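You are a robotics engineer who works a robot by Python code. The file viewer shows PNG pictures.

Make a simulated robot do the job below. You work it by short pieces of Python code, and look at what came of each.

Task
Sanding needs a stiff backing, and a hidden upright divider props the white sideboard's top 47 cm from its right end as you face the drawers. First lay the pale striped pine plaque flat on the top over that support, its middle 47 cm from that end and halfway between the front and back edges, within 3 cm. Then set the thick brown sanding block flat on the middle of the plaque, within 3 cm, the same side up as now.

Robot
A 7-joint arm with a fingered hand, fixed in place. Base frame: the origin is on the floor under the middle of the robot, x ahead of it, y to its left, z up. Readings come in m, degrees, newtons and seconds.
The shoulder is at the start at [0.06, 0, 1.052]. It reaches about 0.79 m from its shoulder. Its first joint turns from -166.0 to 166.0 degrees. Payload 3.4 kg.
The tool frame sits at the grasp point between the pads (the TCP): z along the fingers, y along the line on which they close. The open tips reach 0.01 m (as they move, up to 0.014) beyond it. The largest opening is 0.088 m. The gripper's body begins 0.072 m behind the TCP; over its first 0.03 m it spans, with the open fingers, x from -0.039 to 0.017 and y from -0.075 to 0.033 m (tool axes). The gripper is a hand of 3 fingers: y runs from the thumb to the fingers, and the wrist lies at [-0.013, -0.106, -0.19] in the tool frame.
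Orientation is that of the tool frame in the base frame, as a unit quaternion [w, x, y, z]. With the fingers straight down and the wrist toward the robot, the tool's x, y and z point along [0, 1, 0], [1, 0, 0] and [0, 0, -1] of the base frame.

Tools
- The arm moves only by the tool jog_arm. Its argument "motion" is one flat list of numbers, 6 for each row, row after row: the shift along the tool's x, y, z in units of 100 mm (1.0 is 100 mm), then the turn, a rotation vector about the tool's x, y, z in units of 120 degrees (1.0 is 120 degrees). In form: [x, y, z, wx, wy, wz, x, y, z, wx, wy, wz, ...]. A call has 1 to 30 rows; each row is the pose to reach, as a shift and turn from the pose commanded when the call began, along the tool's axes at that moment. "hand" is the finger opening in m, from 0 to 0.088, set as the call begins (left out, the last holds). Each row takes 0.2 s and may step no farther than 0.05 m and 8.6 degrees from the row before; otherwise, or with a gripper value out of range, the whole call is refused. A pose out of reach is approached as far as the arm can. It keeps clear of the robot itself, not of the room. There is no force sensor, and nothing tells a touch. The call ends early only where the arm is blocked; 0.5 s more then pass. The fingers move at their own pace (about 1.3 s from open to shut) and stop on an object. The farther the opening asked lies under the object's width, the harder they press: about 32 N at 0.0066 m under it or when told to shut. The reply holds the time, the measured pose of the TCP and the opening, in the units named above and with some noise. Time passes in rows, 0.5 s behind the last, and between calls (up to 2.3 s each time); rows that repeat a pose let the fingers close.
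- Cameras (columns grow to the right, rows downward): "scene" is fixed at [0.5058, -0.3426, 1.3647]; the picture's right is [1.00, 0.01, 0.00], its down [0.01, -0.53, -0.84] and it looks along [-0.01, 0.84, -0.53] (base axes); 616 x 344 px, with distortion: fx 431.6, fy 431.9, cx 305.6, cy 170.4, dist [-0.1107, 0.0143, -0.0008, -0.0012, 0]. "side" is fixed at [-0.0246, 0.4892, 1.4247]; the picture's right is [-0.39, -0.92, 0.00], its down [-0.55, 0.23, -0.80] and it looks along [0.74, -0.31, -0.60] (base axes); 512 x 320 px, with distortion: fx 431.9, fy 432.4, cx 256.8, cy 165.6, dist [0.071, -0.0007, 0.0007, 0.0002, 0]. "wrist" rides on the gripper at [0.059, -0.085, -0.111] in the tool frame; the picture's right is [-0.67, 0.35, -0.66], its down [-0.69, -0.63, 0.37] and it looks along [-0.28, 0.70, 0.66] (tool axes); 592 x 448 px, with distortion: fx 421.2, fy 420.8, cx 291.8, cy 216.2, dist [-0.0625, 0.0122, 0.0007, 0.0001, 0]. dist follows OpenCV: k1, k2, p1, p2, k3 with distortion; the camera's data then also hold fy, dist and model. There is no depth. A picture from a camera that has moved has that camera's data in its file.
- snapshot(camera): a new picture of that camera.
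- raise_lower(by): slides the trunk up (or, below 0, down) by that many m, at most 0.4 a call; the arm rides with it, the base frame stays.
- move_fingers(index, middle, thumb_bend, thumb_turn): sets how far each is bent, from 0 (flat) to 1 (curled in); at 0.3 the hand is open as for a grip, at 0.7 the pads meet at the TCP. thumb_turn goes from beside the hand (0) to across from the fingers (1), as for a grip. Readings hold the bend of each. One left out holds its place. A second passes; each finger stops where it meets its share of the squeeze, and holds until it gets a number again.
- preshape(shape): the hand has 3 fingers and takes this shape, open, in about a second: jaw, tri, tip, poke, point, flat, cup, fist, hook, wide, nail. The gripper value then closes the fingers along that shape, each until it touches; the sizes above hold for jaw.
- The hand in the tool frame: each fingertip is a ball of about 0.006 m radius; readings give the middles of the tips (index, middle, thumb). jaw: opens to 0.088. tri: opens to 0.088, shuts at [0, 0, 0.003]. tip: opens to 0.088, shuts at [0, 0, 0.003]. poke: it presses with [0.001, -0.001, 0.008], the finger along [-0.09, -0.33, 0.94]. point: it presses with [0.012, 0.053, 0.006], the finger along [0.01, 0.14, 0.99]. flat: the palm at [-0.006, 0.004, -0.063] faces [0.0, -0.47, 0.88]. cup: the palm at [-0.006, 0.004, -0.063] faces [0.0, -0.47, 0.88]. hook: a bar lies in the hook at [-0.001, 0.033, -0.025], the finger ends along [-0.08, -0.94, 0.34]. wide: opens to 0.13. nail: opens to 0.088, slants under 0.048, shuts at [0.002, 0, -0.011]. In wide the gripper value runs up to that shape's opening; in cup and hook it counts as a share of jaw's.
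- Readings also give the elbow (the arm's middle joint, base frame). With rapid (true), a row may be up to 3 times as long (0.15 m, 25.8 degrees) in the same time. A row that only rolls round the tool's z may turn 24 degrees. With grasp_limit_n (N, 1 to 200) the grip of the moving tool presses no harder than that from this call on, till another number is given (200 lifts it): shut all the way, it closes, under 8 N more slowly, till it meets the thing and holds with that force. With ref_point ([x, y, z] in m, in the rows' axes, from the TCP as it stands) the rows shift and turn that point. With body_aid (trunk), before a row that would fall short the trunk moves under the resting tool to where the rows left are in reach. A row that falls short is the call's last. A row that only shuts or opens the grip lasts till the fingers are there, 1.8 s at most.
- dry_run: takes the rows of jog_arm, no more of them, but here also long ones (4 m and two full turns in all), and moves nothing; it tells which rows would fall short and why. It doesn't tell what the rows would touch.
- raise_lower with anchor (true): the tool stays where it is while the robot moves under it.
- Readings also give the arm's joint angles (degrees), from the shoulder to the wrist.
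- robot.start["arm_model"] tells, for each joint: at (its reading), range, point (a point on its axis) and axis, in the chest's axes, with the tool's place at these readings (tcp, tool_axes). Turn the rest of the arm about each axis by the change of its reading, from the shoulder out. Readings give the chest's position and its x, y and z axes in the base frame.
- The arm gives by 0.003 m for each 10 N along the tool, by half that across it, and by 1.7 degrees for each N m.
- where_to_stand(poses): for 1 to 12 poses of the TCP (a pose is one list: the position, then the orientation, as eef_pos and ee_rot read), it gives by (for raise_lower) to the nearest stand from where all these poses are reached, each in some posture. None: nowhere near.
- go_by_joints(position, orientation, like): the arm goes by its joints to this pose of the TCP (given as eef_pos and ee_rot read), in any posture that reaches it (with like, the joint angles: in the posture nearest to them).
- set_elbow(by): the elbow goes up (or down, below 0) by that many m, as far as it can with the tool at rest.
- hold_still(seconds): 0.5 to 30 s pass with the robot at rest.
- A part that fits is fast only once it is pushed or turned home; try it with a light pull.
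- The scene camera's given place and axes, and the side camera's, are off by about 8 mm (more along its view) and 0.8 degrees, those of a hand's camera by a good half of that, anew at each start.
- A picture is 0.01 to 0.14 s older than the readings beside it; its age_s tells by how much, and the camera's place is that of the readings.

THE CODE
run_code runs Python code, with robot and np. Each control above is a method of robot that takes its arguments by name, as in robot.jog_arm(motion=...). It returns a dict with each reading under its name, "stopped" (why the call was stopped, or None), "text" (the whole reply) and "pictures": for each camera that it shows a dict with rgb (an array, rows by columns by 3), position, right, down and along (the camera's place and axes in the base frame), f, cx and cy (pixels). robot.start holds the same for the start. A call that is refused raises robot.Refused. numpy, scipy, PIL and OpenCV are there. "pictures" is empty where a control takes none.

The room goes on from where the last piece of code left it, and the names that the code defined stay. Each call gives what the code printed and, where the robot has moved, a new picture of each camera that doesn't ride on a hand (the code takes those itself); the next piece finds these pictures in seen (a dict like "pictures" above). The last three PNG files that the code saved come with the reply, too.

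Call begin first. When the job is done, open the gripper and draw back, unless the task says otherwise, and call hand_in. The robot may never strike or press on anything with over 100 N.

Request:
begin()

```text
The code runs in /workdir/runs/start0.
time_s: 0.0
eef_pos: [0.2406, 0.3075, 1.0753]
ee_rot: [0.0, 0.706, 0.708, -0.001]
width: 0.0876
shape: jaw
bend: [0.3, 0.3, 0.3, 0.97]
fingertips: [[0.0049, 0.0487, 0.0014], [-0.009, 0.0508, 0.0036], [0.0, -0.0502, 0.0002]]
joint angles: [-58.6, -8.9, 15.4, 114.0, -36.1, 67.7, 86.1]
elbow: [0.0513, -0.002, 1.3158]
trunk travel left (down, up): [-0.525, 0.065]
chest position: [-0.0007, 0.001, 1.0526]
chest axes: [[1.0, 0.0002, 0.0008], [-0.0002, 1.0, -0.0009], [-0.0008, 0.0009, 1.0]]
at 0 s; pictures: scene, side
```

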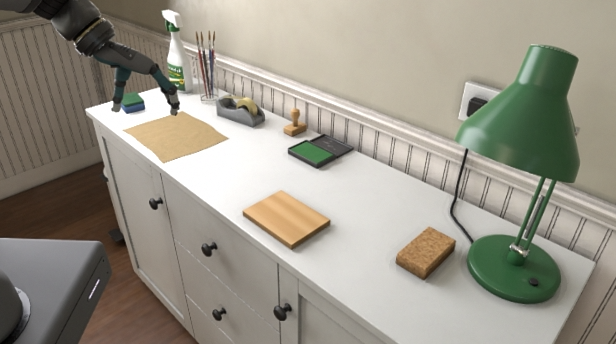

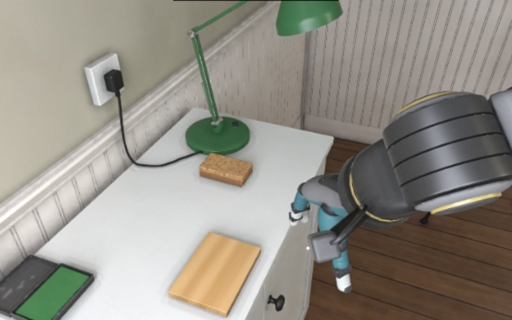

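```python
import cv2, os
from PIL import Image
print(robot.start.keys())
for k,v in robot.start.items():
    if k!='pictures': print(k, v)
for c,p in robot.start['pictures'].items():
    print(c,{k:v for k,v in p.items() if k!='rgb'})
def save(p,name,s=2,box=None):
    im=p['rgb'] if isinstance(p,dict) else p
    if box: im=im[box[1]:box[3],box[0]:box[2]]
    im=cv2.resize(np.ascontiguousarray(im),None,fx=s,fy=s,interpolation=cv2.INTER_CUBIC)
    Image.fromarray(im).save(name)
P0=robot.start['pictures']
save(P0['scene'],'a.png',3); save(P0['side'],'b.png',3)
r=robot.snapshot(camera='wrist'); print(r.keys()); w0=r['pictures']['wrist']; print({k:v for k,v in w0.items() if k!='rgb'})
save(w0,'c.png',2)
```

```text
dict_keys(['stopped', 'text', 'time_s', 'eef_pos', 'ee_rot', 'width', 'shape', 'bend', 'fingertips', 'joint angles', 'elbow', 'trunk travel left (down, up)', 'chest position', 'chest axes', 'pictures', 'arm_model'])
stopped None
text time_s: 0.0
eef_pos: [0.2406, 0.3075, 1.0753]
ee_rot: [0.0, 0.706, 0.708, -0.001]
width: 0.0876
shape: jaw
bend: [0.3, 0.3, 0.3, 0.97]
fingertips: [[0.0049, 0.0487, 0.0014], [-0.009, 0.0508, 0.0036], [0.0, -0.0502, 0.0002]]
joint angles: [-58.6, -8.9, 15.4, 114.0, -36.1, 67.7, 86.1]
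elbow: [0.0513, -0.002, 1.3158]
trunk travel left (down, up): [-0.525, 0.065]
chest position: [-0.0007, 0.001, 1.0526]
chest axes: [[1.0, 0.0002, 0.0008], [-0.0002, 1.0, -0.0009], [-0.0008, 0.0009, 1.0]]
time_s 0.0
eef_pos [0.2406, 0.3075, 1.0753]
ee_rot [0.0, 0.706, 0.708, -0.001]
width 0.0876
shape jaw
bend [0.3, 0.3, 0.3, 0.97]
fingertips [[0.0049, 0.0487, 0.0014], [-0.009, 0.0508, 0.0036], [0.0, -0.0502, 0.0002]]
joint angles [-58.6, -8.9, 15.4, 114.0, -36.1, 67.7, 86.1]
elbow [0.0513, -0.002, 1.3158]
trunk travel left (down, up) [-0.525, 0.065]
chest position [-0.0007, 0.001, 1.0526]
chest axes [[1.0, 0.0002, 0.0008], [-0.0002, 1.0, -0.0009], [-0.0008, 0.0009, 1.0]]
arm_model {'at': [-58.56, -8.94, 15.44, 114.02, -36.05, 67.67, 86.06], 'range': [[-164.0, 164.0], [-84.0, 118.0], [-147.0, 147.0], [2.0, 147.0], [-164.0, 164.0], [-115.0, 115.0], [-172.0, 172.0]], 'point': [[0.0607, -0.0008, -0.1532], [0.0608, -0.001, 0.0003], [0.0546, -0.0114, 0.0775], [0.0492, -0.0031, 0.2627], [0.0782, 0.0977, 0.2694], [0.1371, 0.2927, 0.2135], [0.1792, 0.2927, 0.1575]], 'axis': [[-0.0008, 0.0009, -1.0], [-0.8532, 0.5216, 0.0012], [-0.0802, -0.1335, 0.9878], [-0.9596, 0.2785, -0.0403], [0.279, 0.9231, -0.2646], [-0.7973, 0.0691, -0.5997], [0.6012, 0.0009, -0.7991]], 'slides': [False, False, False, False, False, False, False], 'tcp': [0.2429, 0.3056, 0.0236], 'tool_axes': [[-0.0003, 1.0, 0.0009], [1.0, 0.0003, -0.0008], [-0.0008, 0.0009, -1.0]]}
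scene {'position': array([ 0.5058, -0.3426,  1.3647]), 'right': array([0.9999, 0.0107, 0.    ]), 'down': array([ 0.0057, -0.5349, -0.8449]), 'along': array([-0.009 ,  0.8449, -0.5349]), 'f': 431.6, 'cx': 305.6, 'cy': 170.4, 'fy': 431.9, 'dist': array([-0.1107,  0.0143, -0.0008, -0.0012,  0.    ]), 'model': 'radial', 'age_s': 0.022}
wrist {'position': array([0.1581, 0.3652, 1.1861]), 'right': array([ 0.3477, -0.6689,  0.6571]), 'down': array([-0.628 , -0.6865, -0.3666]), 'along': array([ 0.6963, -0.2851, -0.6587]), 'f': 421.2, 'cx': 291.8, 'cy': 216.2, 'fy': 420.8, 'dist': array([-0.0625,  0.0122,  0.0007,  0.0001,  0.    ]), 'model': 'radial', 'age_s': 0.023}
side {'position': array([-0.0246,  0.4892,  1.4247]), 'right': array([-0.3887, -0.9214,  0.    ]), 'down': array([-0.5547,  0.234 , -0.7984]), 'along': array([ 0.7357, -0.3103, -0.6021]), 'f': 431.9, 'cx': 256.8, 'cy': 165.6, 'fy': 432.4, 'dist': array([ 0.071 , -0.0007,  0.0007,  0.0002,  0.    ]), 'model': 'radial', 'age_s': 0.039}
dict_keys(['stopped', 'text', 'taken', 'pictures'])
{'position': array([0.1581, 0.3652, 1.1861]), 'right': array([ 0.3477, -0.6689,  0.6571]), 'down': array([-0.628 , -0.6865, -0.3666]), 'along': array([ 0.6963, -0.2851, -0.6587]), 'f': 421.2, 'cx': 291.8, 'cy': 216.2, 'fy': 420.8, 'dist': array([-0.0625,  0.0122,  0.0007,  0.0001,  0.    ]), 'model': 'radial', 'age_s': 0.023}
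at 0 s; pictures: a.png, b.png, c.png
```

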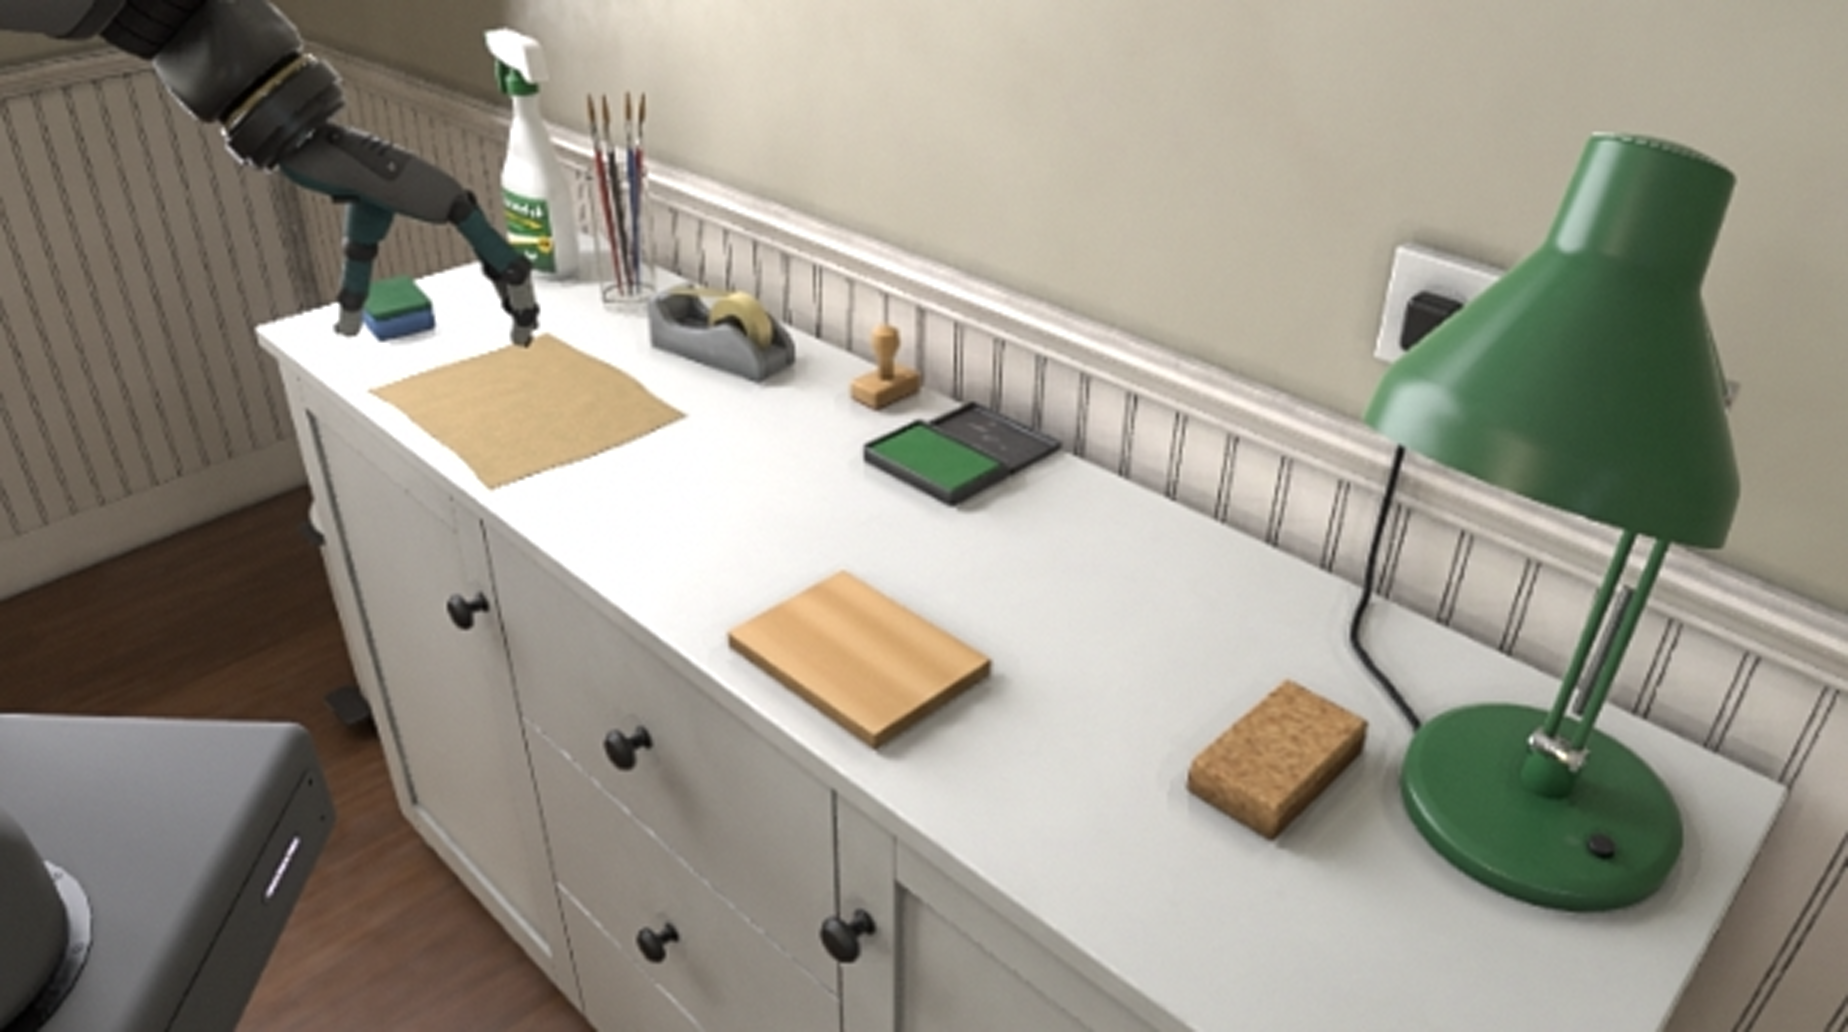

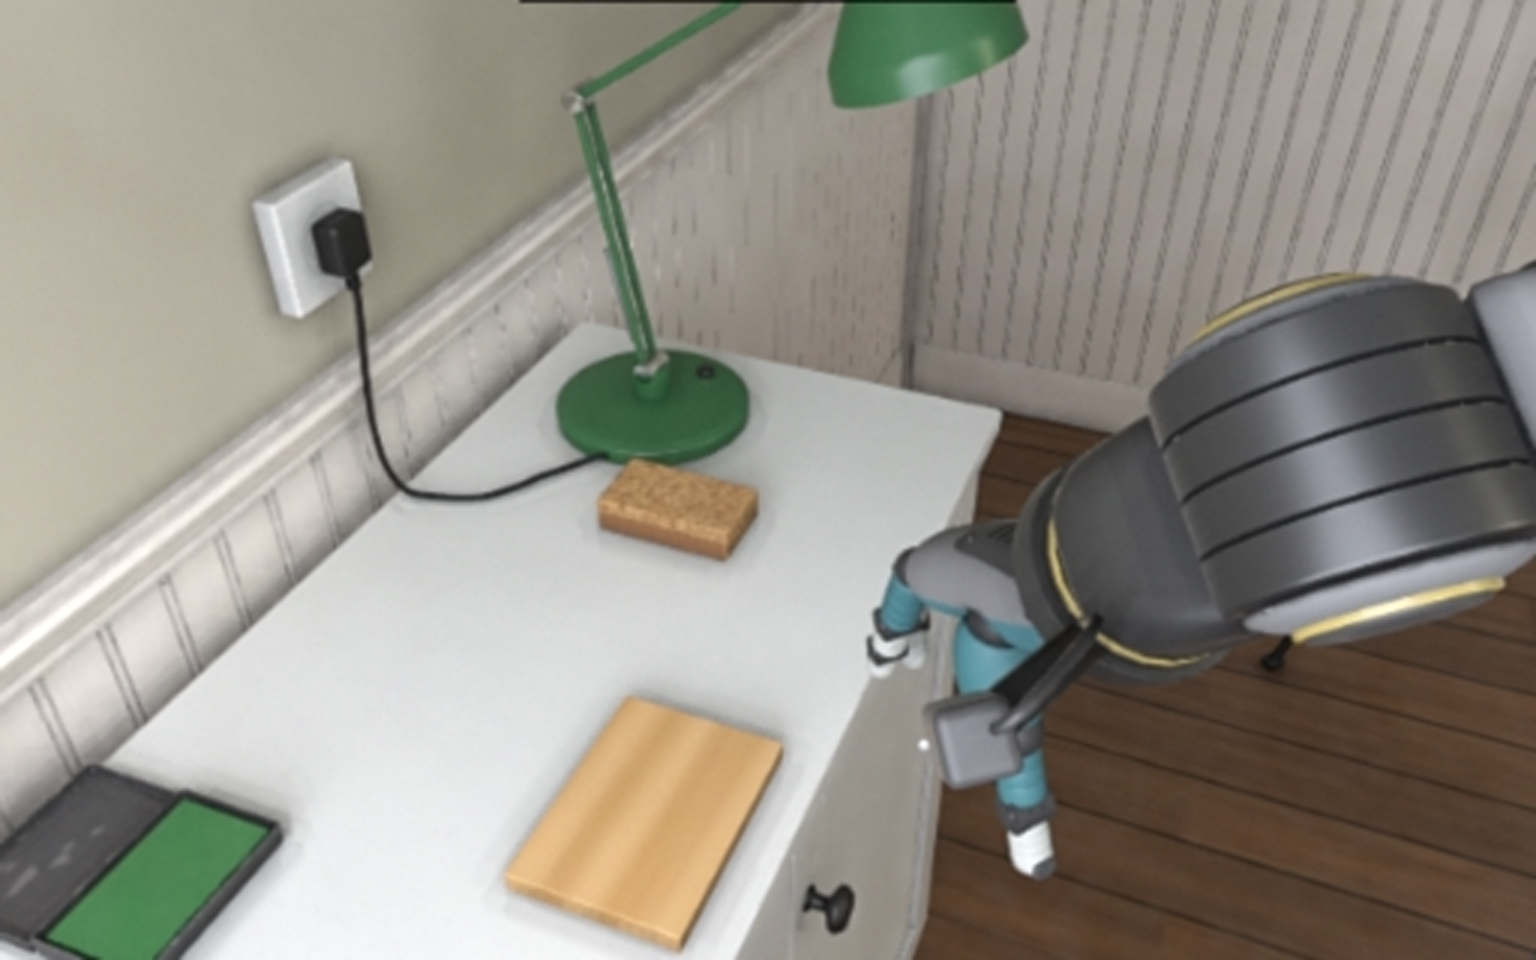

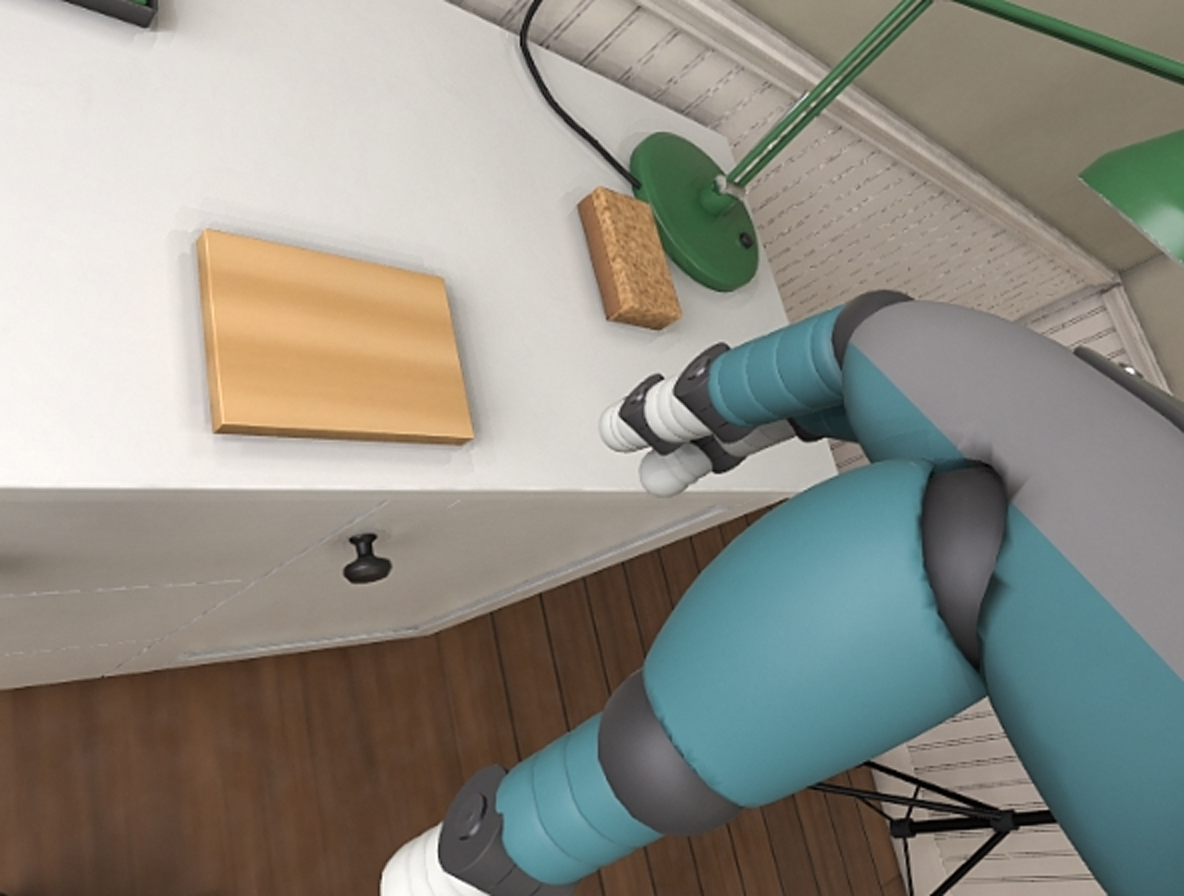

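```python
from scipy.spatial.transform import Rotation as Rot
np.set_printoptions(precision=4,suppress=True)
def K(p): return np.array([[p['f'],0,p['cx']],[0,p['fy'],p['cy']],[0,0,1.]])
def Rm(p): return np.array([p['right'],p['down'],p['along']])
def ray(p,uv,s=1,off=(0,0)):
    u=(np.array(uv,float)+0.5)/s-0.5+np.array(off)
    n=cv2.undistortPointsIter(u.reshape(1,1,2),K(p),np.array(p['dist']),None,None,(3,50,1e-9)).ravel()
    d=Rm(p).T@np.array([n[0],n[1],1]); return np.array(p['position']),d/np.linalg.norm(d)
def proj(p,X):
    X=np.atleast_2d(X).astype(float); Xc=(X-p['position'])@Rm(p).T
    return cv2.projectPoints(Xc,np.zeros(3),np.zeros(3),K(p),np.array(p['dist']))[0].reshape(-1,2)
def tri(rays):
    A=np.zeros((3,3));b=np.zeros(3)
    for o,d in rays:
        M=np.eye(3)-np.outer(d,d);A+=M;b+=M@o
    X=np.linalg.solve(A,b)
    return X,np.array([np.linalg.norm(np.cross(X-o,d)) for o,d in rays])
def onz(r,z): o,d=r; return o+d*(z-o[2])/d[2]
sc,sd=P0['scene'],P0['side']
pts={'A':[(729,636),(681,940),(218,430)],'B':[(843,571),(507,878),(207,229)],'C':[(990,660),(632,698),(443,277)],'D':[(875,733),(781,743),(473,437)],'RB':[(1785,790),(580,323),(727,135)],
'bFL':[(1188,762),(728,540),(621,314)],'bBL':[(1289,681),(598,499),(598,187)],'bBR':[(1367,721),(634,460),(650,205)],'bFR':[(1273,812),(757,490),(680,316)]}
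for k,v in pts.items():
    print(k,*tri([ray(sc,v[0],3),ray(sd,v[1],3),ray(w0,v[2],2)]))
```

```text
A [0.3717 0.3698 0.8153] [0.0058 0.0056 0.0002]
B [0.4468 0.4452 0.8192] [0.0064 0.0041 0.0035]
C [0.5505 0.3413 0.8188] [0.005  0.0029 0.0021]
D [0.4762 0.2673 0.8186] [0.0048 0.0049 0.0006]
RB [1.0571 0.2269 0.8035] [0.0059 0.0062 0.0037]
bFL [0.6634 0.2302 0.8263] [0.0013 0.0056 0.0044]
bBL [0.7426 0.3039 0.8311] [0.0042 0.0053 0.0013]
bBR [0.7819 0.2622 0.8324] [0.0032 0.0044 0.0021]
bFR [0.7078 0.1883 0.8305] [0.005  0.0052 0.0006]
at 0 s; pictures: none, as the robot has not moved
```

```python
zt=0.805
print('front scene',[onz(ray(sc,u,3),zt) for u in [(257,328),(1195,1030)]])
print('back scene',[onz(ray(sc,u,3),zt) for u in [(1785,790),(1230,527),(800,332)]])
print('right scene',[onz(ray(sc,u,3),zt) for u in [(1785,790),(1662,1030)]])
print('side',[onz(ray(sd,u,3),zt) for u in [(580,323),(1001,411),(105,760),(725,955)]])
print('wrist',[onz(ray(w0,u,2),zt) for u in [(727,135),(837,472),(0,488),(780,491),(445,0)]])
print('lamp base',tri([ray(sc,(1550,745),3),ray(sd,(650,365),3),ray(w0,(730,186),2)]))
print('lamp elbow',tri([ray(sd,(575,100),3),ray(w0,(937,-8),2)]))
print('lamp shade',tri([ray(sc,(1545,480),3),ray(sd,(928,60),3)]))
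print('inkpad',tri([ray(sc,(951,492),3),ray(sd,(281,822),3),ray(w0,(157,12),2)]))
```

```text
front scene [array([-0.2232,  0.9062,  0.805 ]), array([0.6411, 0.0563, 0.805 ])]
back scene [array([1.048 , 0.2189, 0.805 ]), array([0.7462, 0.522 , 0.805 ]), array([0.3703, 0.8899, 0.805 ])]
right scene [array([1.048 , 0.2189, 0.805 ]), array([0.8845, 0.048 , 0.805 ])]
side [array([1.062 , 0.2312, 0.805 ]), array([ 0.7704, -0.0627,  0.805 ]), array([0.6455, 0.6525, 0.805 ]), array([0.3664, 0.3514, 0.805 ])]
wrist [array([1.0585, 0.2236, 0.805 ]), array([ 0.7743, -0.0491,  0.805 ]), array([0.2923, 0.4137, 0.805 ]), array([0.6851, 0.0143, 0.805 ]), array([0.7968, 0.489 , 0.805 ])]
lamp base (array([0.8768, 0.2156, 0.8541]), array([0.0038, 0.005 , 0.002 ]))
lamp elbow (array([0.9448, 0.2374, 1.0655]), array([0.0075, 0.0075]))
lamp shade (array([0.7325, 0.0556, 1.1314]), array([0.0034, 0.0034]))
inkpad (array([0.5284, 0.553 , 0.8239]), array([0.0078, 0.0066, 0.0028]))
at 0 s; pictures: none, as the robot has not moved
```

```python
last=dict(robot.start)
def q2R(q): return Rot.from_quat([q[1],q[2],q[3],q[0]]).as_matrix()
def R2q(R):
    q=Rot.from_matrix(R).as_quat(); return [q[3],q[0],q[1],q[2]]
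def Ryaw(yaw,pitch=0,roll=0):
    a=np.radians(yaw); R=np.array([[-np.sin(a),np.cos(a),0],[np.cos(a),np.sin(a),0],[0,0,-1.]]).T
    return R@Rot.from_euler('xy',[pitch,roll],degrees=True).as_matrix()
def cur(): return np.array(last['eef_pos']),q2R(last['ee_rot'])
def show(r,tips=False):
    print('t',r['time_s'],'stopped',r['stopped'],'pos',r['eef_pos'],'q',r['ee_rot'],'w',r['width'],'J',r['joint angles'],'elb',r['elbow'],'chest z',r['chest position'][2])
    if tips: print('   tips',r['fingertips'],'bend',r['bend'])
def do(f,tips=False,**k):
    global last
    r=f(**k); last=r; show(r,tips); return r
def rows_to(p,R,step=0.025,astep=5.0):
    p0,R0=cur()
    d=R0.T@(np.array(p)-p0); w=Rot.from_matrix(R0.T@R).as_rotvec(degrees=True)
    n=int(max(1,np.ceil(np.linalg.norm(d)/step),np.ceil(np.linalg.norm(w)/astep)))
    n=min(n,30)
    return [float(x) for i in range(1,n+1) for x in np.r_[d*i/n/0.1,w*i/n/120]]
def go(p,R=None,step=0.025,astep=5.0,tips=False,**k):
    if R is None: R=cur()[1]
    return do(robot.jog_arm,tips=tips,motion=rows_to(p,R,step,astep),**k)
def dry(p,R):
    r=robot.dry_run(motion=rows_to(p,R)); print(r['text']); return r
def grip(w,n=5,**k): return do(robot.jog_arm,tips=True,motion=[0.]*6*n,hand=w,**k)
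views=[dict(w0,tp=np.array(robot.start['eef_pos']),tR=q2R(robot.start['ee_rot']))]
def wsnap(name=None,s=2):
    p=robot.snapshot(camera='wrist')['pictures']['wrist']; p=dict(p,tp=cur()[0],tR=cur()[1]); views.append(p)
    if name: save(p,name,s)
    print('view',len(views)-1); return p
do(robot.preshape,tips=True,shape='wide')
for w in [0.13,0.12,0.11,0.104]:
    grip(w)
p=robot.snapshot(camera='scene')['pictures']['scene']; save(p,'a.png',6,(60,20,220,140))
wsnap('b.png')
```

```text
t 0.9 stopped None pos [0.2408, 0.3074, 1.0748] q [0.001, 0.706, 0.708, 0.0] w 0.1201 J [-58.6, -8.9, 15.5, 114.1, -36.1, 67.6, 86.1] elb [0.0513, -0.002, 1.3158] chest z 1.0526
   tips [[0.0044, 0.0701, -0.0096], [-0.0089, 0.0706, -0.0097], [-0.001, -0.07, -0.0124]] bend [0.12, 0.16, 0.0, 1.0]
t 2.8 stopped None pos [0.2403, 0.3062, 1.074] q [0.001, 0.706, 0.708, 0.0] w 0.1299 J [-58.5, -9.1, 15.4, 114.2, -36.1, 67.6, 86.0] elb [0.051, -0.0011, 1.3156] chest z 1.0526
   tips [[0.0051, 0.0718, -0.0138], [-0.0097, 0.071, -0.0113], [0.0006, -0.0711, -0.0125]] bend [0.12, 0.15, 0.0, 1.0]
t 4.5 stopped None pos [0.2405, 0.3061, 1.0745] q [0.001, 0.706, 0.708, 0.0] w 0.1212 J [-58.5, -9.1, 15.4, 114.1, -36.0, 67.7, 85.9] elb [0.051, -0.0011, 1.3156] chest z 1.0526
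   tips [[0.0045, 0.0647, -0.0078], [-0.0094, 0.0655, -0.0071], [0.0005, -0.0663, -0.0083]] bend [0.19, 0.19, 0.0, 1.0]
t 6.1 stopped None pos [0.2405, 0.3061, 1.0745] q [0.001, 0.706, 0.708, 0.0] w 0.1093 J [-58.5, -9.1, 15.4, 114.1, -36.0, 67.7, 85.9] elb [0.051, -0.0011, 1.3156] chest z 1.0526
   tips [[0.0051, 0.0597, -0.0043], [-0.0093, 0.0615, -0.0028], [-0.0002, -0.0608, -0.0048]] bend [0.23, 0.23, 0.0, 1.0]
t 7.7 stopped None pos [0.2405, 0.3061, 1.0745] q [0.001, 0.706, 0.708, 0.0] w 0.1034 J [-58.5, -9.1, 15.4, 114.1, -36.0, 67.7, 85.9] elb [0.051, -0.0011, 1.3156] chest z 1.0526
   tips [[0.0055, 0.0565, -0.0026], [-0.0088, 0.0582, -0.001], [0.0009, -0.0577, -0.0031]] bend [0.25, 0.25, 0.01, 0.99]
view 1
at 8 s; pictures: scene, side, a.png, b.png
```

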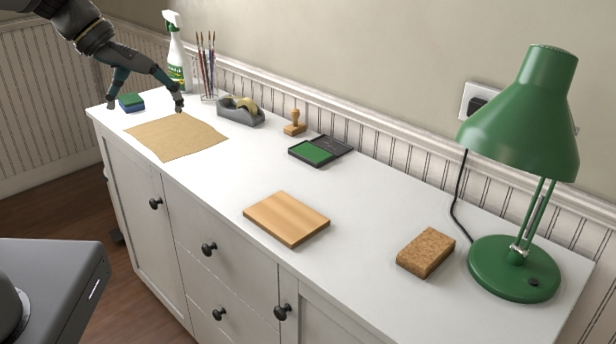

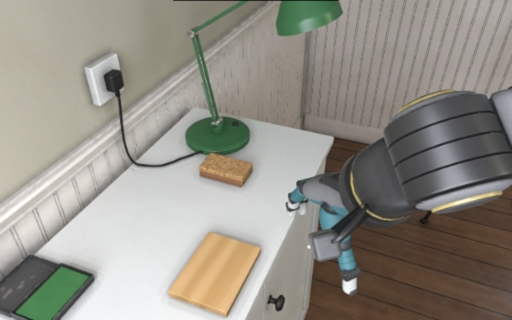

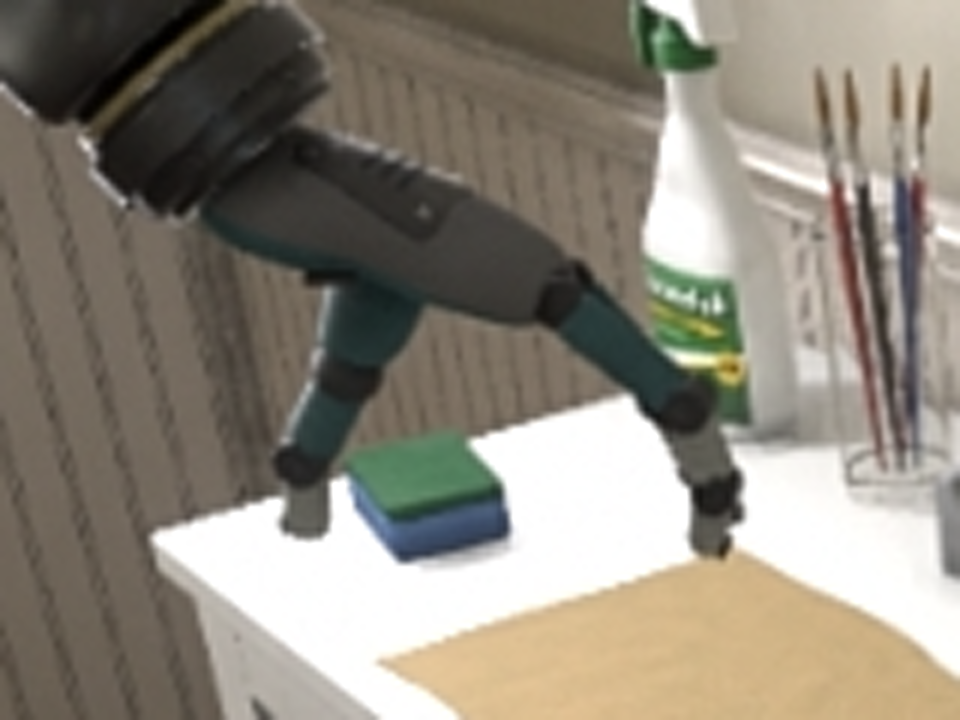

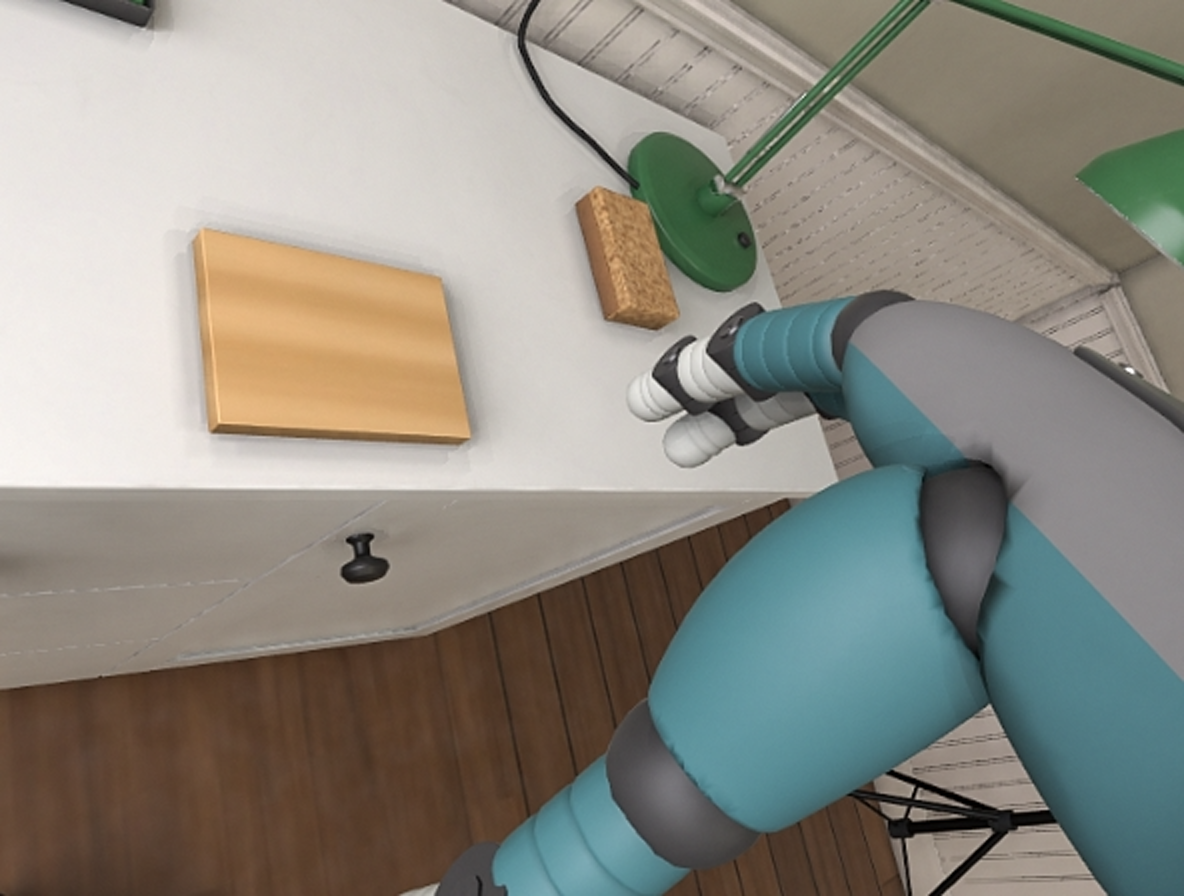

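```python
go([0.36,0.27,1.02],Ryaw(-25),hand=0.13); do(robot.hold_still,seconds=0.5); wsnap('a.png')
go([0.40,0.24,0.98],Ryaw(20)); do(robot.hold_still,seconds=0.5); wsnap('b.png')
go([0.39,0.29,0.95],Ryaw(44.6)); do(robot.hold_still,seconds=0.5); wsnap('c.png')
```

```text
t 9.5 stopped None pos [0.3613, 0.2702, 1.0175] q [0.0, 0.844, 0.536, 0.0] w 0.1294 J [-48.9, 7.2, 8.1, 107.5, -41.9, 66.3, 99.9] elb [0.0996, 0.0548, 1.305] chest z 1.0526
t 10.0 stopped None pos [0.3612, 0.2702, 1.0175] q [0.001, 0.844, 0.536, 0.002] w 0.1294 J [-48.9, 7.1, 8.1, 107.5, -42.0, 66.3, 100.0] elb [0.0996, 0.0548, 1.305] chest z 1.0526
view 2
t 12.5 stopped None pos [0.4011, 0.2389, 0.9834] q [0.0, 0.573, 0.82, -0.003] w 0.1294 J [-37.8, -0.4, 0.0, 123.1, -26.6, 24.2, 38.8] elb [0.0872, 0.0213, 1.3114] chest z 1.0526
t 13.0 stopped None pos [0.4011, 0.239, 0.9835] q [-0.001, 0.573, 0.819, -0.002] w 0.1294 J [-37.8, -0.4, -0.1, 123.1, -26.6, 24.2, 38.8] elb [0.0826, 0.0186, 1.3135] chest z 1.0526
view 3
t 14.8 stopped None pos [0.3891, 0.2908, 0.9496] q [-0.002, 0.384, 0.923, -0.001] w 0.1294 J [-29.3, 7.7, 9.2, 120.5, 10.9, 15.4, -16.1] elb [0.1173, 0.0373, 1.3049] chest z 1.0526
t 15.3 stopped None pos [0.389, 0.2908, 0.9495] q [-0.001, 0.386, 0.922, 0.0] w 0.1294 J [-29.3, 7.8, 9.2, 120.5, 10.8, 15.4, -16.1] elb [0.1173, 0.0373, 1.3049] chest z 1.0526
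view 4
at 15 s; pictures: scene, side, a.png, b.png, c.png
```

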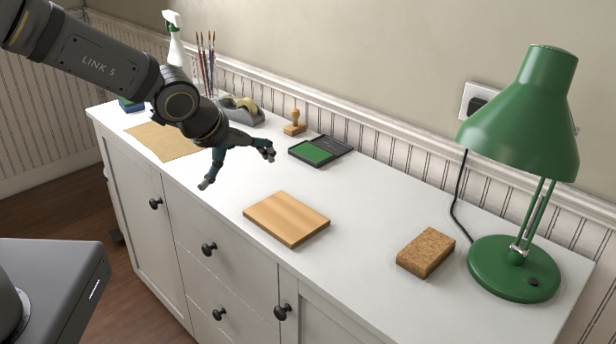

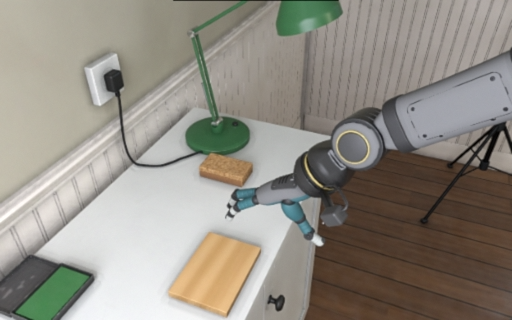

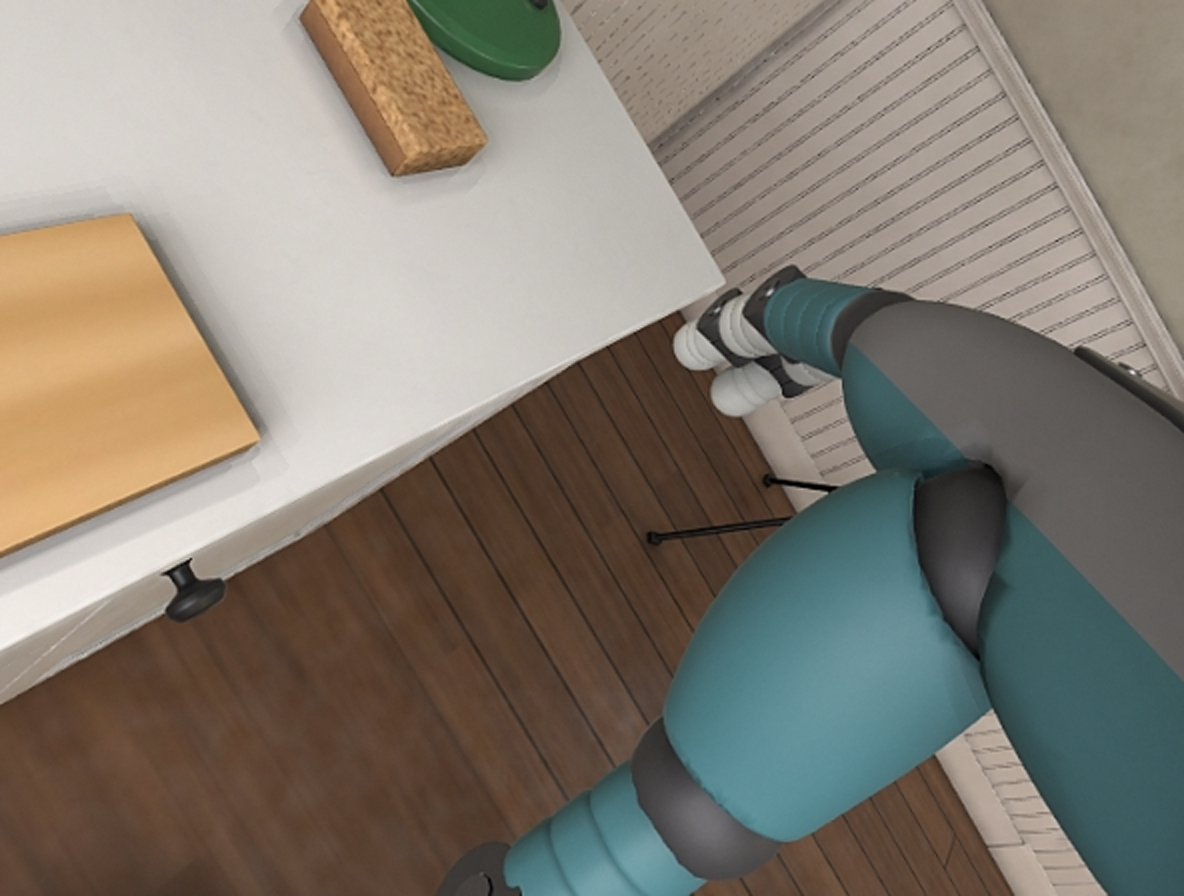

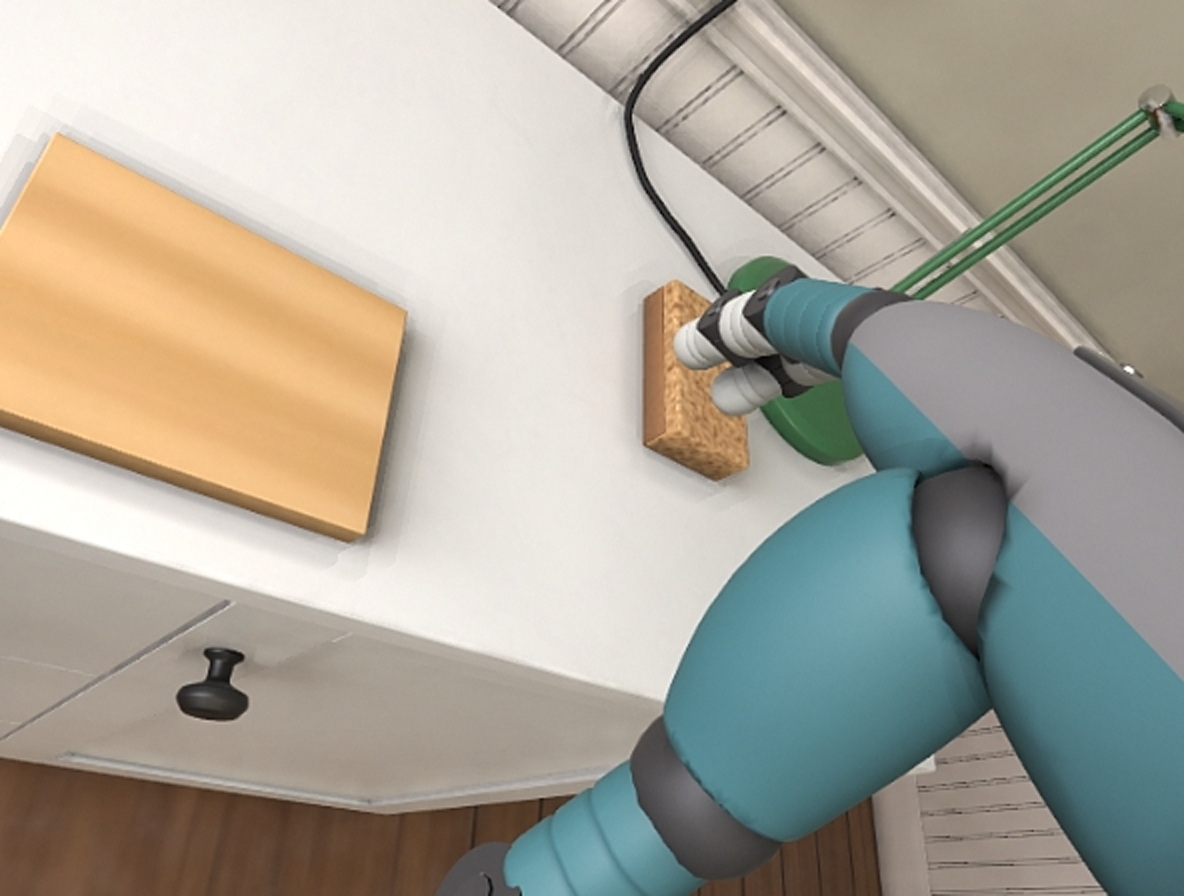

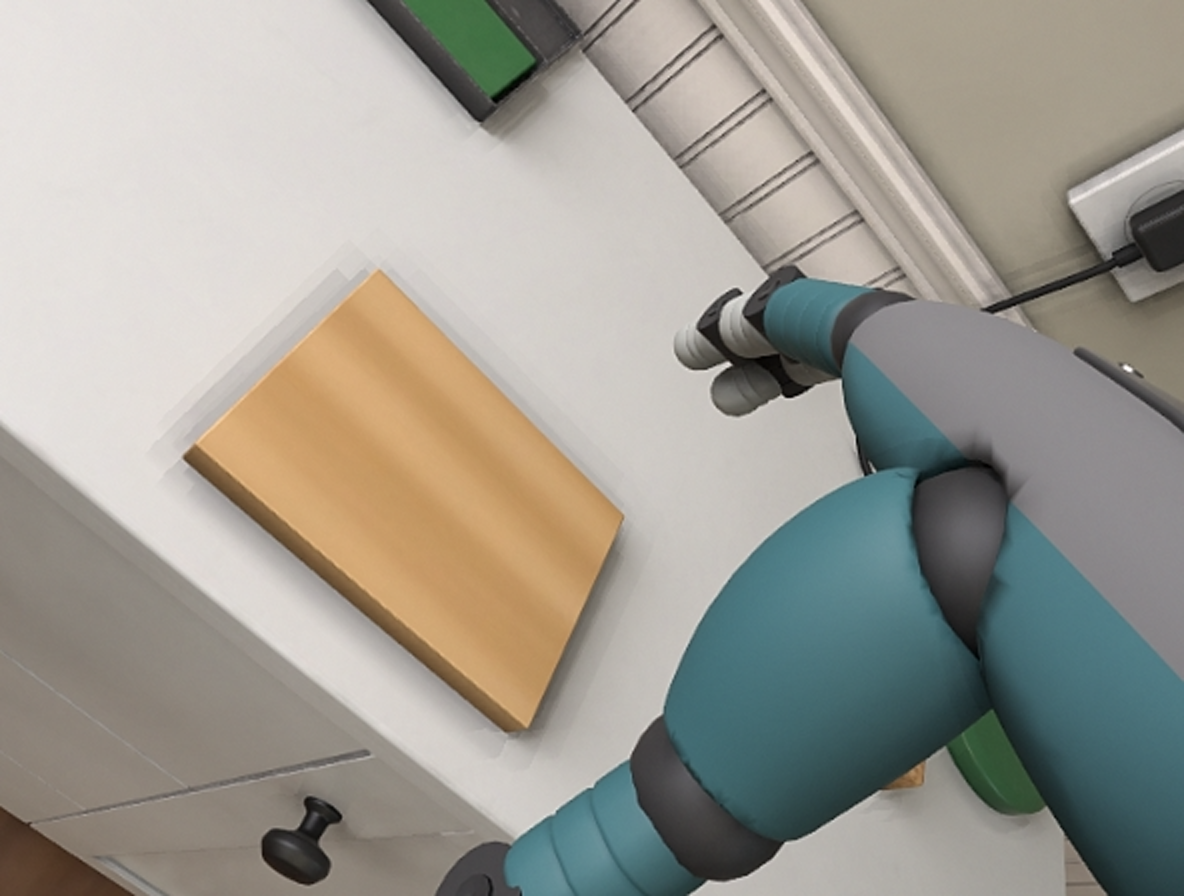

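```python
go([0.40,0.42,0.98],Ryaw(0)); do(robot.hold_still,seconds=0.5); wsnap('a.png')
dry([0.46,0.42,0.98],Ryaw(-35))
print(robot.where_to_stand(poses=[[0.461,0.356,0.815]+R2q(Ryaw(44.6)),[0.583,0.413,0.815]+R2q(Ryaw(44.6)),[0.724,0.246,0.82]+R2q(Ryaw(-45)),[0.724,0.246,0.92]+R2q(Ryaw(-45))])['text'])
```

```text
t 17.6 stopped None pos [0.3998, 0.4203, 0.9818] q [0.002, 0.708, 0.707, 0.0] w 0.1294 J [-70.8, 32.9, -15.3, 79.5, -29.6, 52.2, 74.4] elb [0.1263, 0.1568, 1.2549] chest z 1.0526
t 18.1 stopped None pos [0.3999, 0.4203, 0.9816] q [0.002, 0.707, 0.707, 0.0] w 0.1294 J [-70.8, 32.9, -15.3, 79.5, -29.6, 52.1, 74.4] elb [0.1263, 0.1568, 1.2549] chest z 1.0526
view 5
every row is in reach
fingertips at the last pose, as now bent (base frame): [[0.52, 0.384, 0.99], [0.513, 0.372, 0.989], [0.402, 0.461, 0.992]]
by: None
at 18 s; pictures: scene, side, a.png
```

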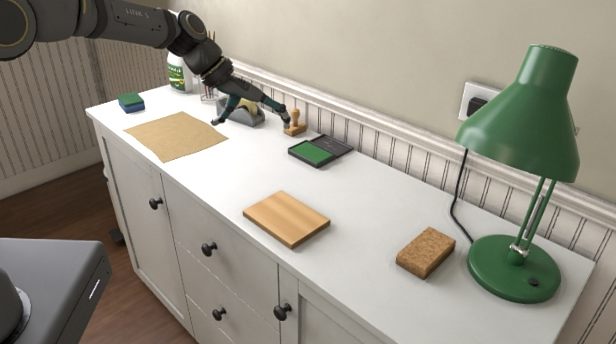

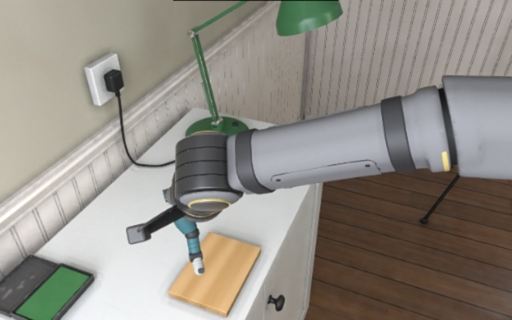

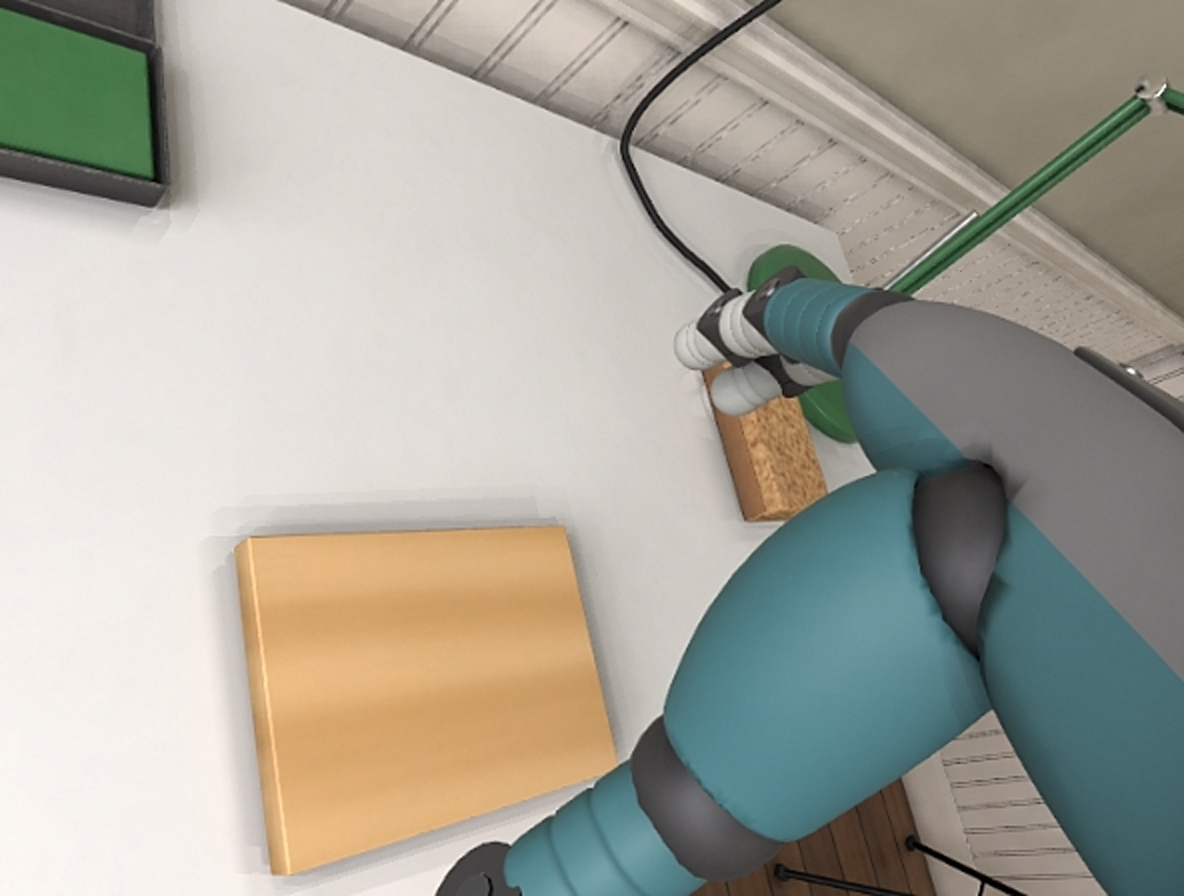

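```python
from scipy.optimize import least_squares
def px(uv,s): return (np.array(uv,float)+0.5)/s-0.5
cams={'sc':sc,'sd':sd}; cams.update({i:v for i,v in enumerate(views)})
# point observations: cam, name, px
O=[]
def add(c,s,**k):
    for n,uv in k.items(): O.append((c,n,px(uv,s)))
add('sc',3,A=(729,636),B=(843,571),C=(990,660),D=(875,733),D0=(875,747),RB=(1785,790),bFL=(1188,762),bBL=(1289,681),bBR=(1367,721),bFR=(1273,812),bFR0=(1273,838))
add('sd',3,A=(681,938),B=(507,876),C=(632,698),D=(781,743),RB=(580,323),RF=(1001,411),bFL=(728,538),bBL=(598,499),bBR=(634,460),bFR=(757,490))
add(0,2,A=(219,430),B=(207,229),C=(443,277),D=(473,437),RB=(727,135),bFL=(621,314),bBL=(598,187),bBR=(650,205),bFR=(681,316),bBL0=(578,206),bFL0=(607,319))
add(2,2,C=(131,213),D=(260,439),RF=(724,281),bFL=(407,154),bFR=(487,141),bFL0=(392,176),bBL0=(300,19))
add(3,2,B=(57,132),C=(407,312),D=(366,535),D0=(351,543),bBL=(675,279),bBL0=(644,298),bFL0=(644,444),bFR=(749,467),bFR0=(717,481))
add(4,2,A=(196,444),A0=(183,457),B=(378,268),C=(624,517),D=(528,727),D0=(511,733))
add(5,2,A=(289,873),A0=(273,874),B=(249,538),B0=(235,549),C=(565,526),RB=(838,234),bFL0=(745,520))
# edge observations
E=[]
def adde(c,s,n,*l):
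    for uv in l:E.append((c,n,px(uv,s)))
adde('sc',3,'front',(257,328),(1195,1030)); adde('sc',3,'back',(1230,527),(800,332)); adde('sc',3,'right',(1662,1030))
adde('sd',3,'back',(105,760),(400,492)); adde('sd',3,'right',(850,378))
adde(0,2,'front',(10,487),(780,490)); adde(0,2,'back',(445,0)); adde(0,2,'right',(837,472),(785,315))
adde(2,2,'right',(562,0),(650,152))
adde(3,2,'back',(490,0),(700,166)); adde(3,2,'front',(0,517),(660,699))
adde(4,2,'back',(581,50),(765,270)); adde(4,2,'front',(0,424),(510,835))
adde(5,2,'back',(283,0),(620,140))
def model(x):
    zt,cx,cy,th,dep, pxx,pyy,pa,pl,pw,ph, bx,by,ba,bl,bw,bh=x[:17]
    def ax(a): return np.array([np.sin(a),-np.cos(a),0]),np.array([np.cos(a),np.sin(a),0]) # right, back
    r,b=ax(th); M={}
    c=np.array([cx,cy,zt]); M['RF']=c-b*dep/2; M['RB']=c+b*dep/2
    L={'front':(M['RF'],r),'back':(M['RB'],r),'right':(c,b)}
    r,b=ax(pa); c=np.array([pxx,pyy,zt])
    for n,(i,j) in dict(A=(-1,-1),B=(-1,1),C=(1,1),D=(1,-1)).items():
        M[n+'0']=c+i*r*pl/2+j*b*pw/2; M[n]=M[n+'0']+[0,0,ph]
    r,b=ax(ba); c=np.array([bx,by,zt])
    for n,(i,j) in dict(bFL=(-1,-1),bBL=(-1,1),bBR=(1,1),bFR=(1,-1)).items():
        M[n+'0']=c+i*r*bw/2+j*b*bl/2; M[n]=M[n+'0']+[0,0,bh]
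    return M,L
def fixcam(p,d,e=None):
    q=dict(p); R=Rm(p); 
    q['position']=np.array(p['position'])+R.T@d[:3]; dd=d[3:]
    if e is not None: q['position']=q['position']+e[:3]; dd=dd+e[3:]
    R2=Rot.from_rotvec(dd).as_matrix()@R
    q['right'],q['down'],q['along']=R2; return q
wl=[0,2,3,4,5]
def getcams(x):
    C={'sc':fixcam(sc,x[17:23]),'sd':fixcam(sd,x[23:29])}
    for k,i in enumerate(wl): C[i]=fixcam(views[i],x[29:35],x[35+6*k:41+6*k])
    return C
def res(x):
    M,L=model(x);C=getcams(x);out=[]
    for c,n,uv in O: out+=list((proj(C[c],M[n])[0]-uv)/0.7)
    for c,n,uv in E:
        o,d=ray(C[c],uv); p,t=L[n]; nn=np.cross(p-o,t); nn/=np.linalg.norm(nn); out.append(nn@d*425/0.7)
    out+=list(x[17:20]/0.007)+list(x[20:23]/0.01)+list(x[23:26]/0.007)+list(x[26:29]/0.01)+list(x[29:32]/0.0035)+list(x[32:35]/0.006)
    for k in range(len(wl)): out+=list(x[35+6*k:38+6*k]/0.0005)+list(x[38+6*k:41+6*k]/0.002)
    return np.array(out)
x0=np.r_[0.805,0.913,0.079,0.78,0.41,0.461,0.356,0.78,0.147,0.105,0.013,0.724,0.246,0.77,0.108,0.06,0.027,np.zeros(18+6*len(wl))]
S=least_squares(res,x0,loss='soft_l1',x_scale=0.01); X=S.x
sig=np.sqrt(np.diag(np.linalg.inv(S.jac.T@S.jac)))
for n,v,s in zip('zt cx cy th dep px py pa pl pw ph bx by ba bl bw bh'.split(),X,sig): print(n,round(v,4),round(s,4))
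print(X[17:23],X[23:29],X[29:35]); print('rms',np.sqrt(np.mean(res(X)**2)))
M,L=model(X);C=getcams(X)
for c,n,uv in O:
    e=proj(C[c],M[n])[0]-uv
    if np.linalg.norm(e)>1.3: print(c,n,e)
th=X[3]; U=np.array([-np.sin(th),np.cos(th),0]); V=np.array([np.cos(th),np.sin(th),0]); E0=np.array([X[1],X[2],X[0]])
goal=E0+0.47*U; print('goal',goal,np.degrees(X[[3,7,13]]))
for ps in [[X[5],X[6],0.815]+R2q(Ryaw(44.6)),[goal[0],goal[1],0.815]+R2q(Ryaw(44.6)),[goal[0],goal[1],0.86]+R2q(Ryaw(44.6))]+[[X[11],X[12],0.82]+R2q(Ryaw(-45,0,r)) for r in (0,25,35,45,55)]:
    print(np.round(ps,3),robot.where_to_stand(poses=[[float(a) for a in ps]])['text'])
print(Ryaw(-45,0,45))
```

```text
zt 0.8022 0.0039
cx 0.9226 0.0034
cy 0.0798 0.0026
th 0.7872 0.0041
dep 0.4144 0.0023
px 0.4677 0.0012
py 0.3578 0.001
pa 0.786 0.0041
pl 0.1489 0.0008
pw 0.1082 0.0006
ph 0.0121 0.0006
bx 0.7336 0.0022
by 0.2469 0.0016
ba 0.7823 0.0079
bl 0.1062 0.0009
bw 0.0614 0.0009
bh 0.025 0.0007
[ 0.0022  0.0046 -0.0027 -0.0072 -0.0093  0.003 ] [-0.0037  0.0041 -0.0011 -0.0037 -0.0038  0.0043] [-0.0008 -0.0014 -0.0019 -0.0029 -0.0026  0.009 ]
rms 1.1241354054192878
sc A [-0.2437 -1.3885]
sc bBL [-1.3299  0.0804]
sc bBR [0.3564 1.3892]
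sc bFR [ 1.3748 -0.1853]
sc bFR0 [-0.964   1.2934]
0 A [ 1.2715 -3.6772]
0 B [-1.4329 -0.0995]
0 bFL [ 3.9083 -4.6825]
2 bFL [ 3.9741 -1.4245]
4 D0 [-1.5562 -0.2359]
goal [0.5896 0.4115 0.8022] [45.1054 45.0341 44.8196]
[0.468 0.358 0.815 0.    0.386 0.923 0.   ] by: 0.0
[0.59  0.412 0.815 0.    0.386 0.923 0.   ] by: None
[0.59  0.412 0.86  0.    0.386 0.923 0.   ] by: None
[0.734 0.247 0.82  0.    0.924 0.383 0.   ] by: None
[ 0.734  0.247  0.82  -0.083  0.902  0.374  0.2  ] by: None
[ 0.734  0.247  0.82  -0.115  0.881  0.365  0.278] by: None
[ 0.734  0.247  0.82  -0.146  0.854  0.354  0.354] by: -0.1
[ 0.734  0.247  0.82  -0.177  0.819  0.339  0.427] by: -0.1
[[ 0.5     0.7071  0.5   ]
 [ 0.5    -0.7071  0.5   ]
 [ 0.7071  0.     -0.7071]]
at 18 s; pictures: scene, side
```

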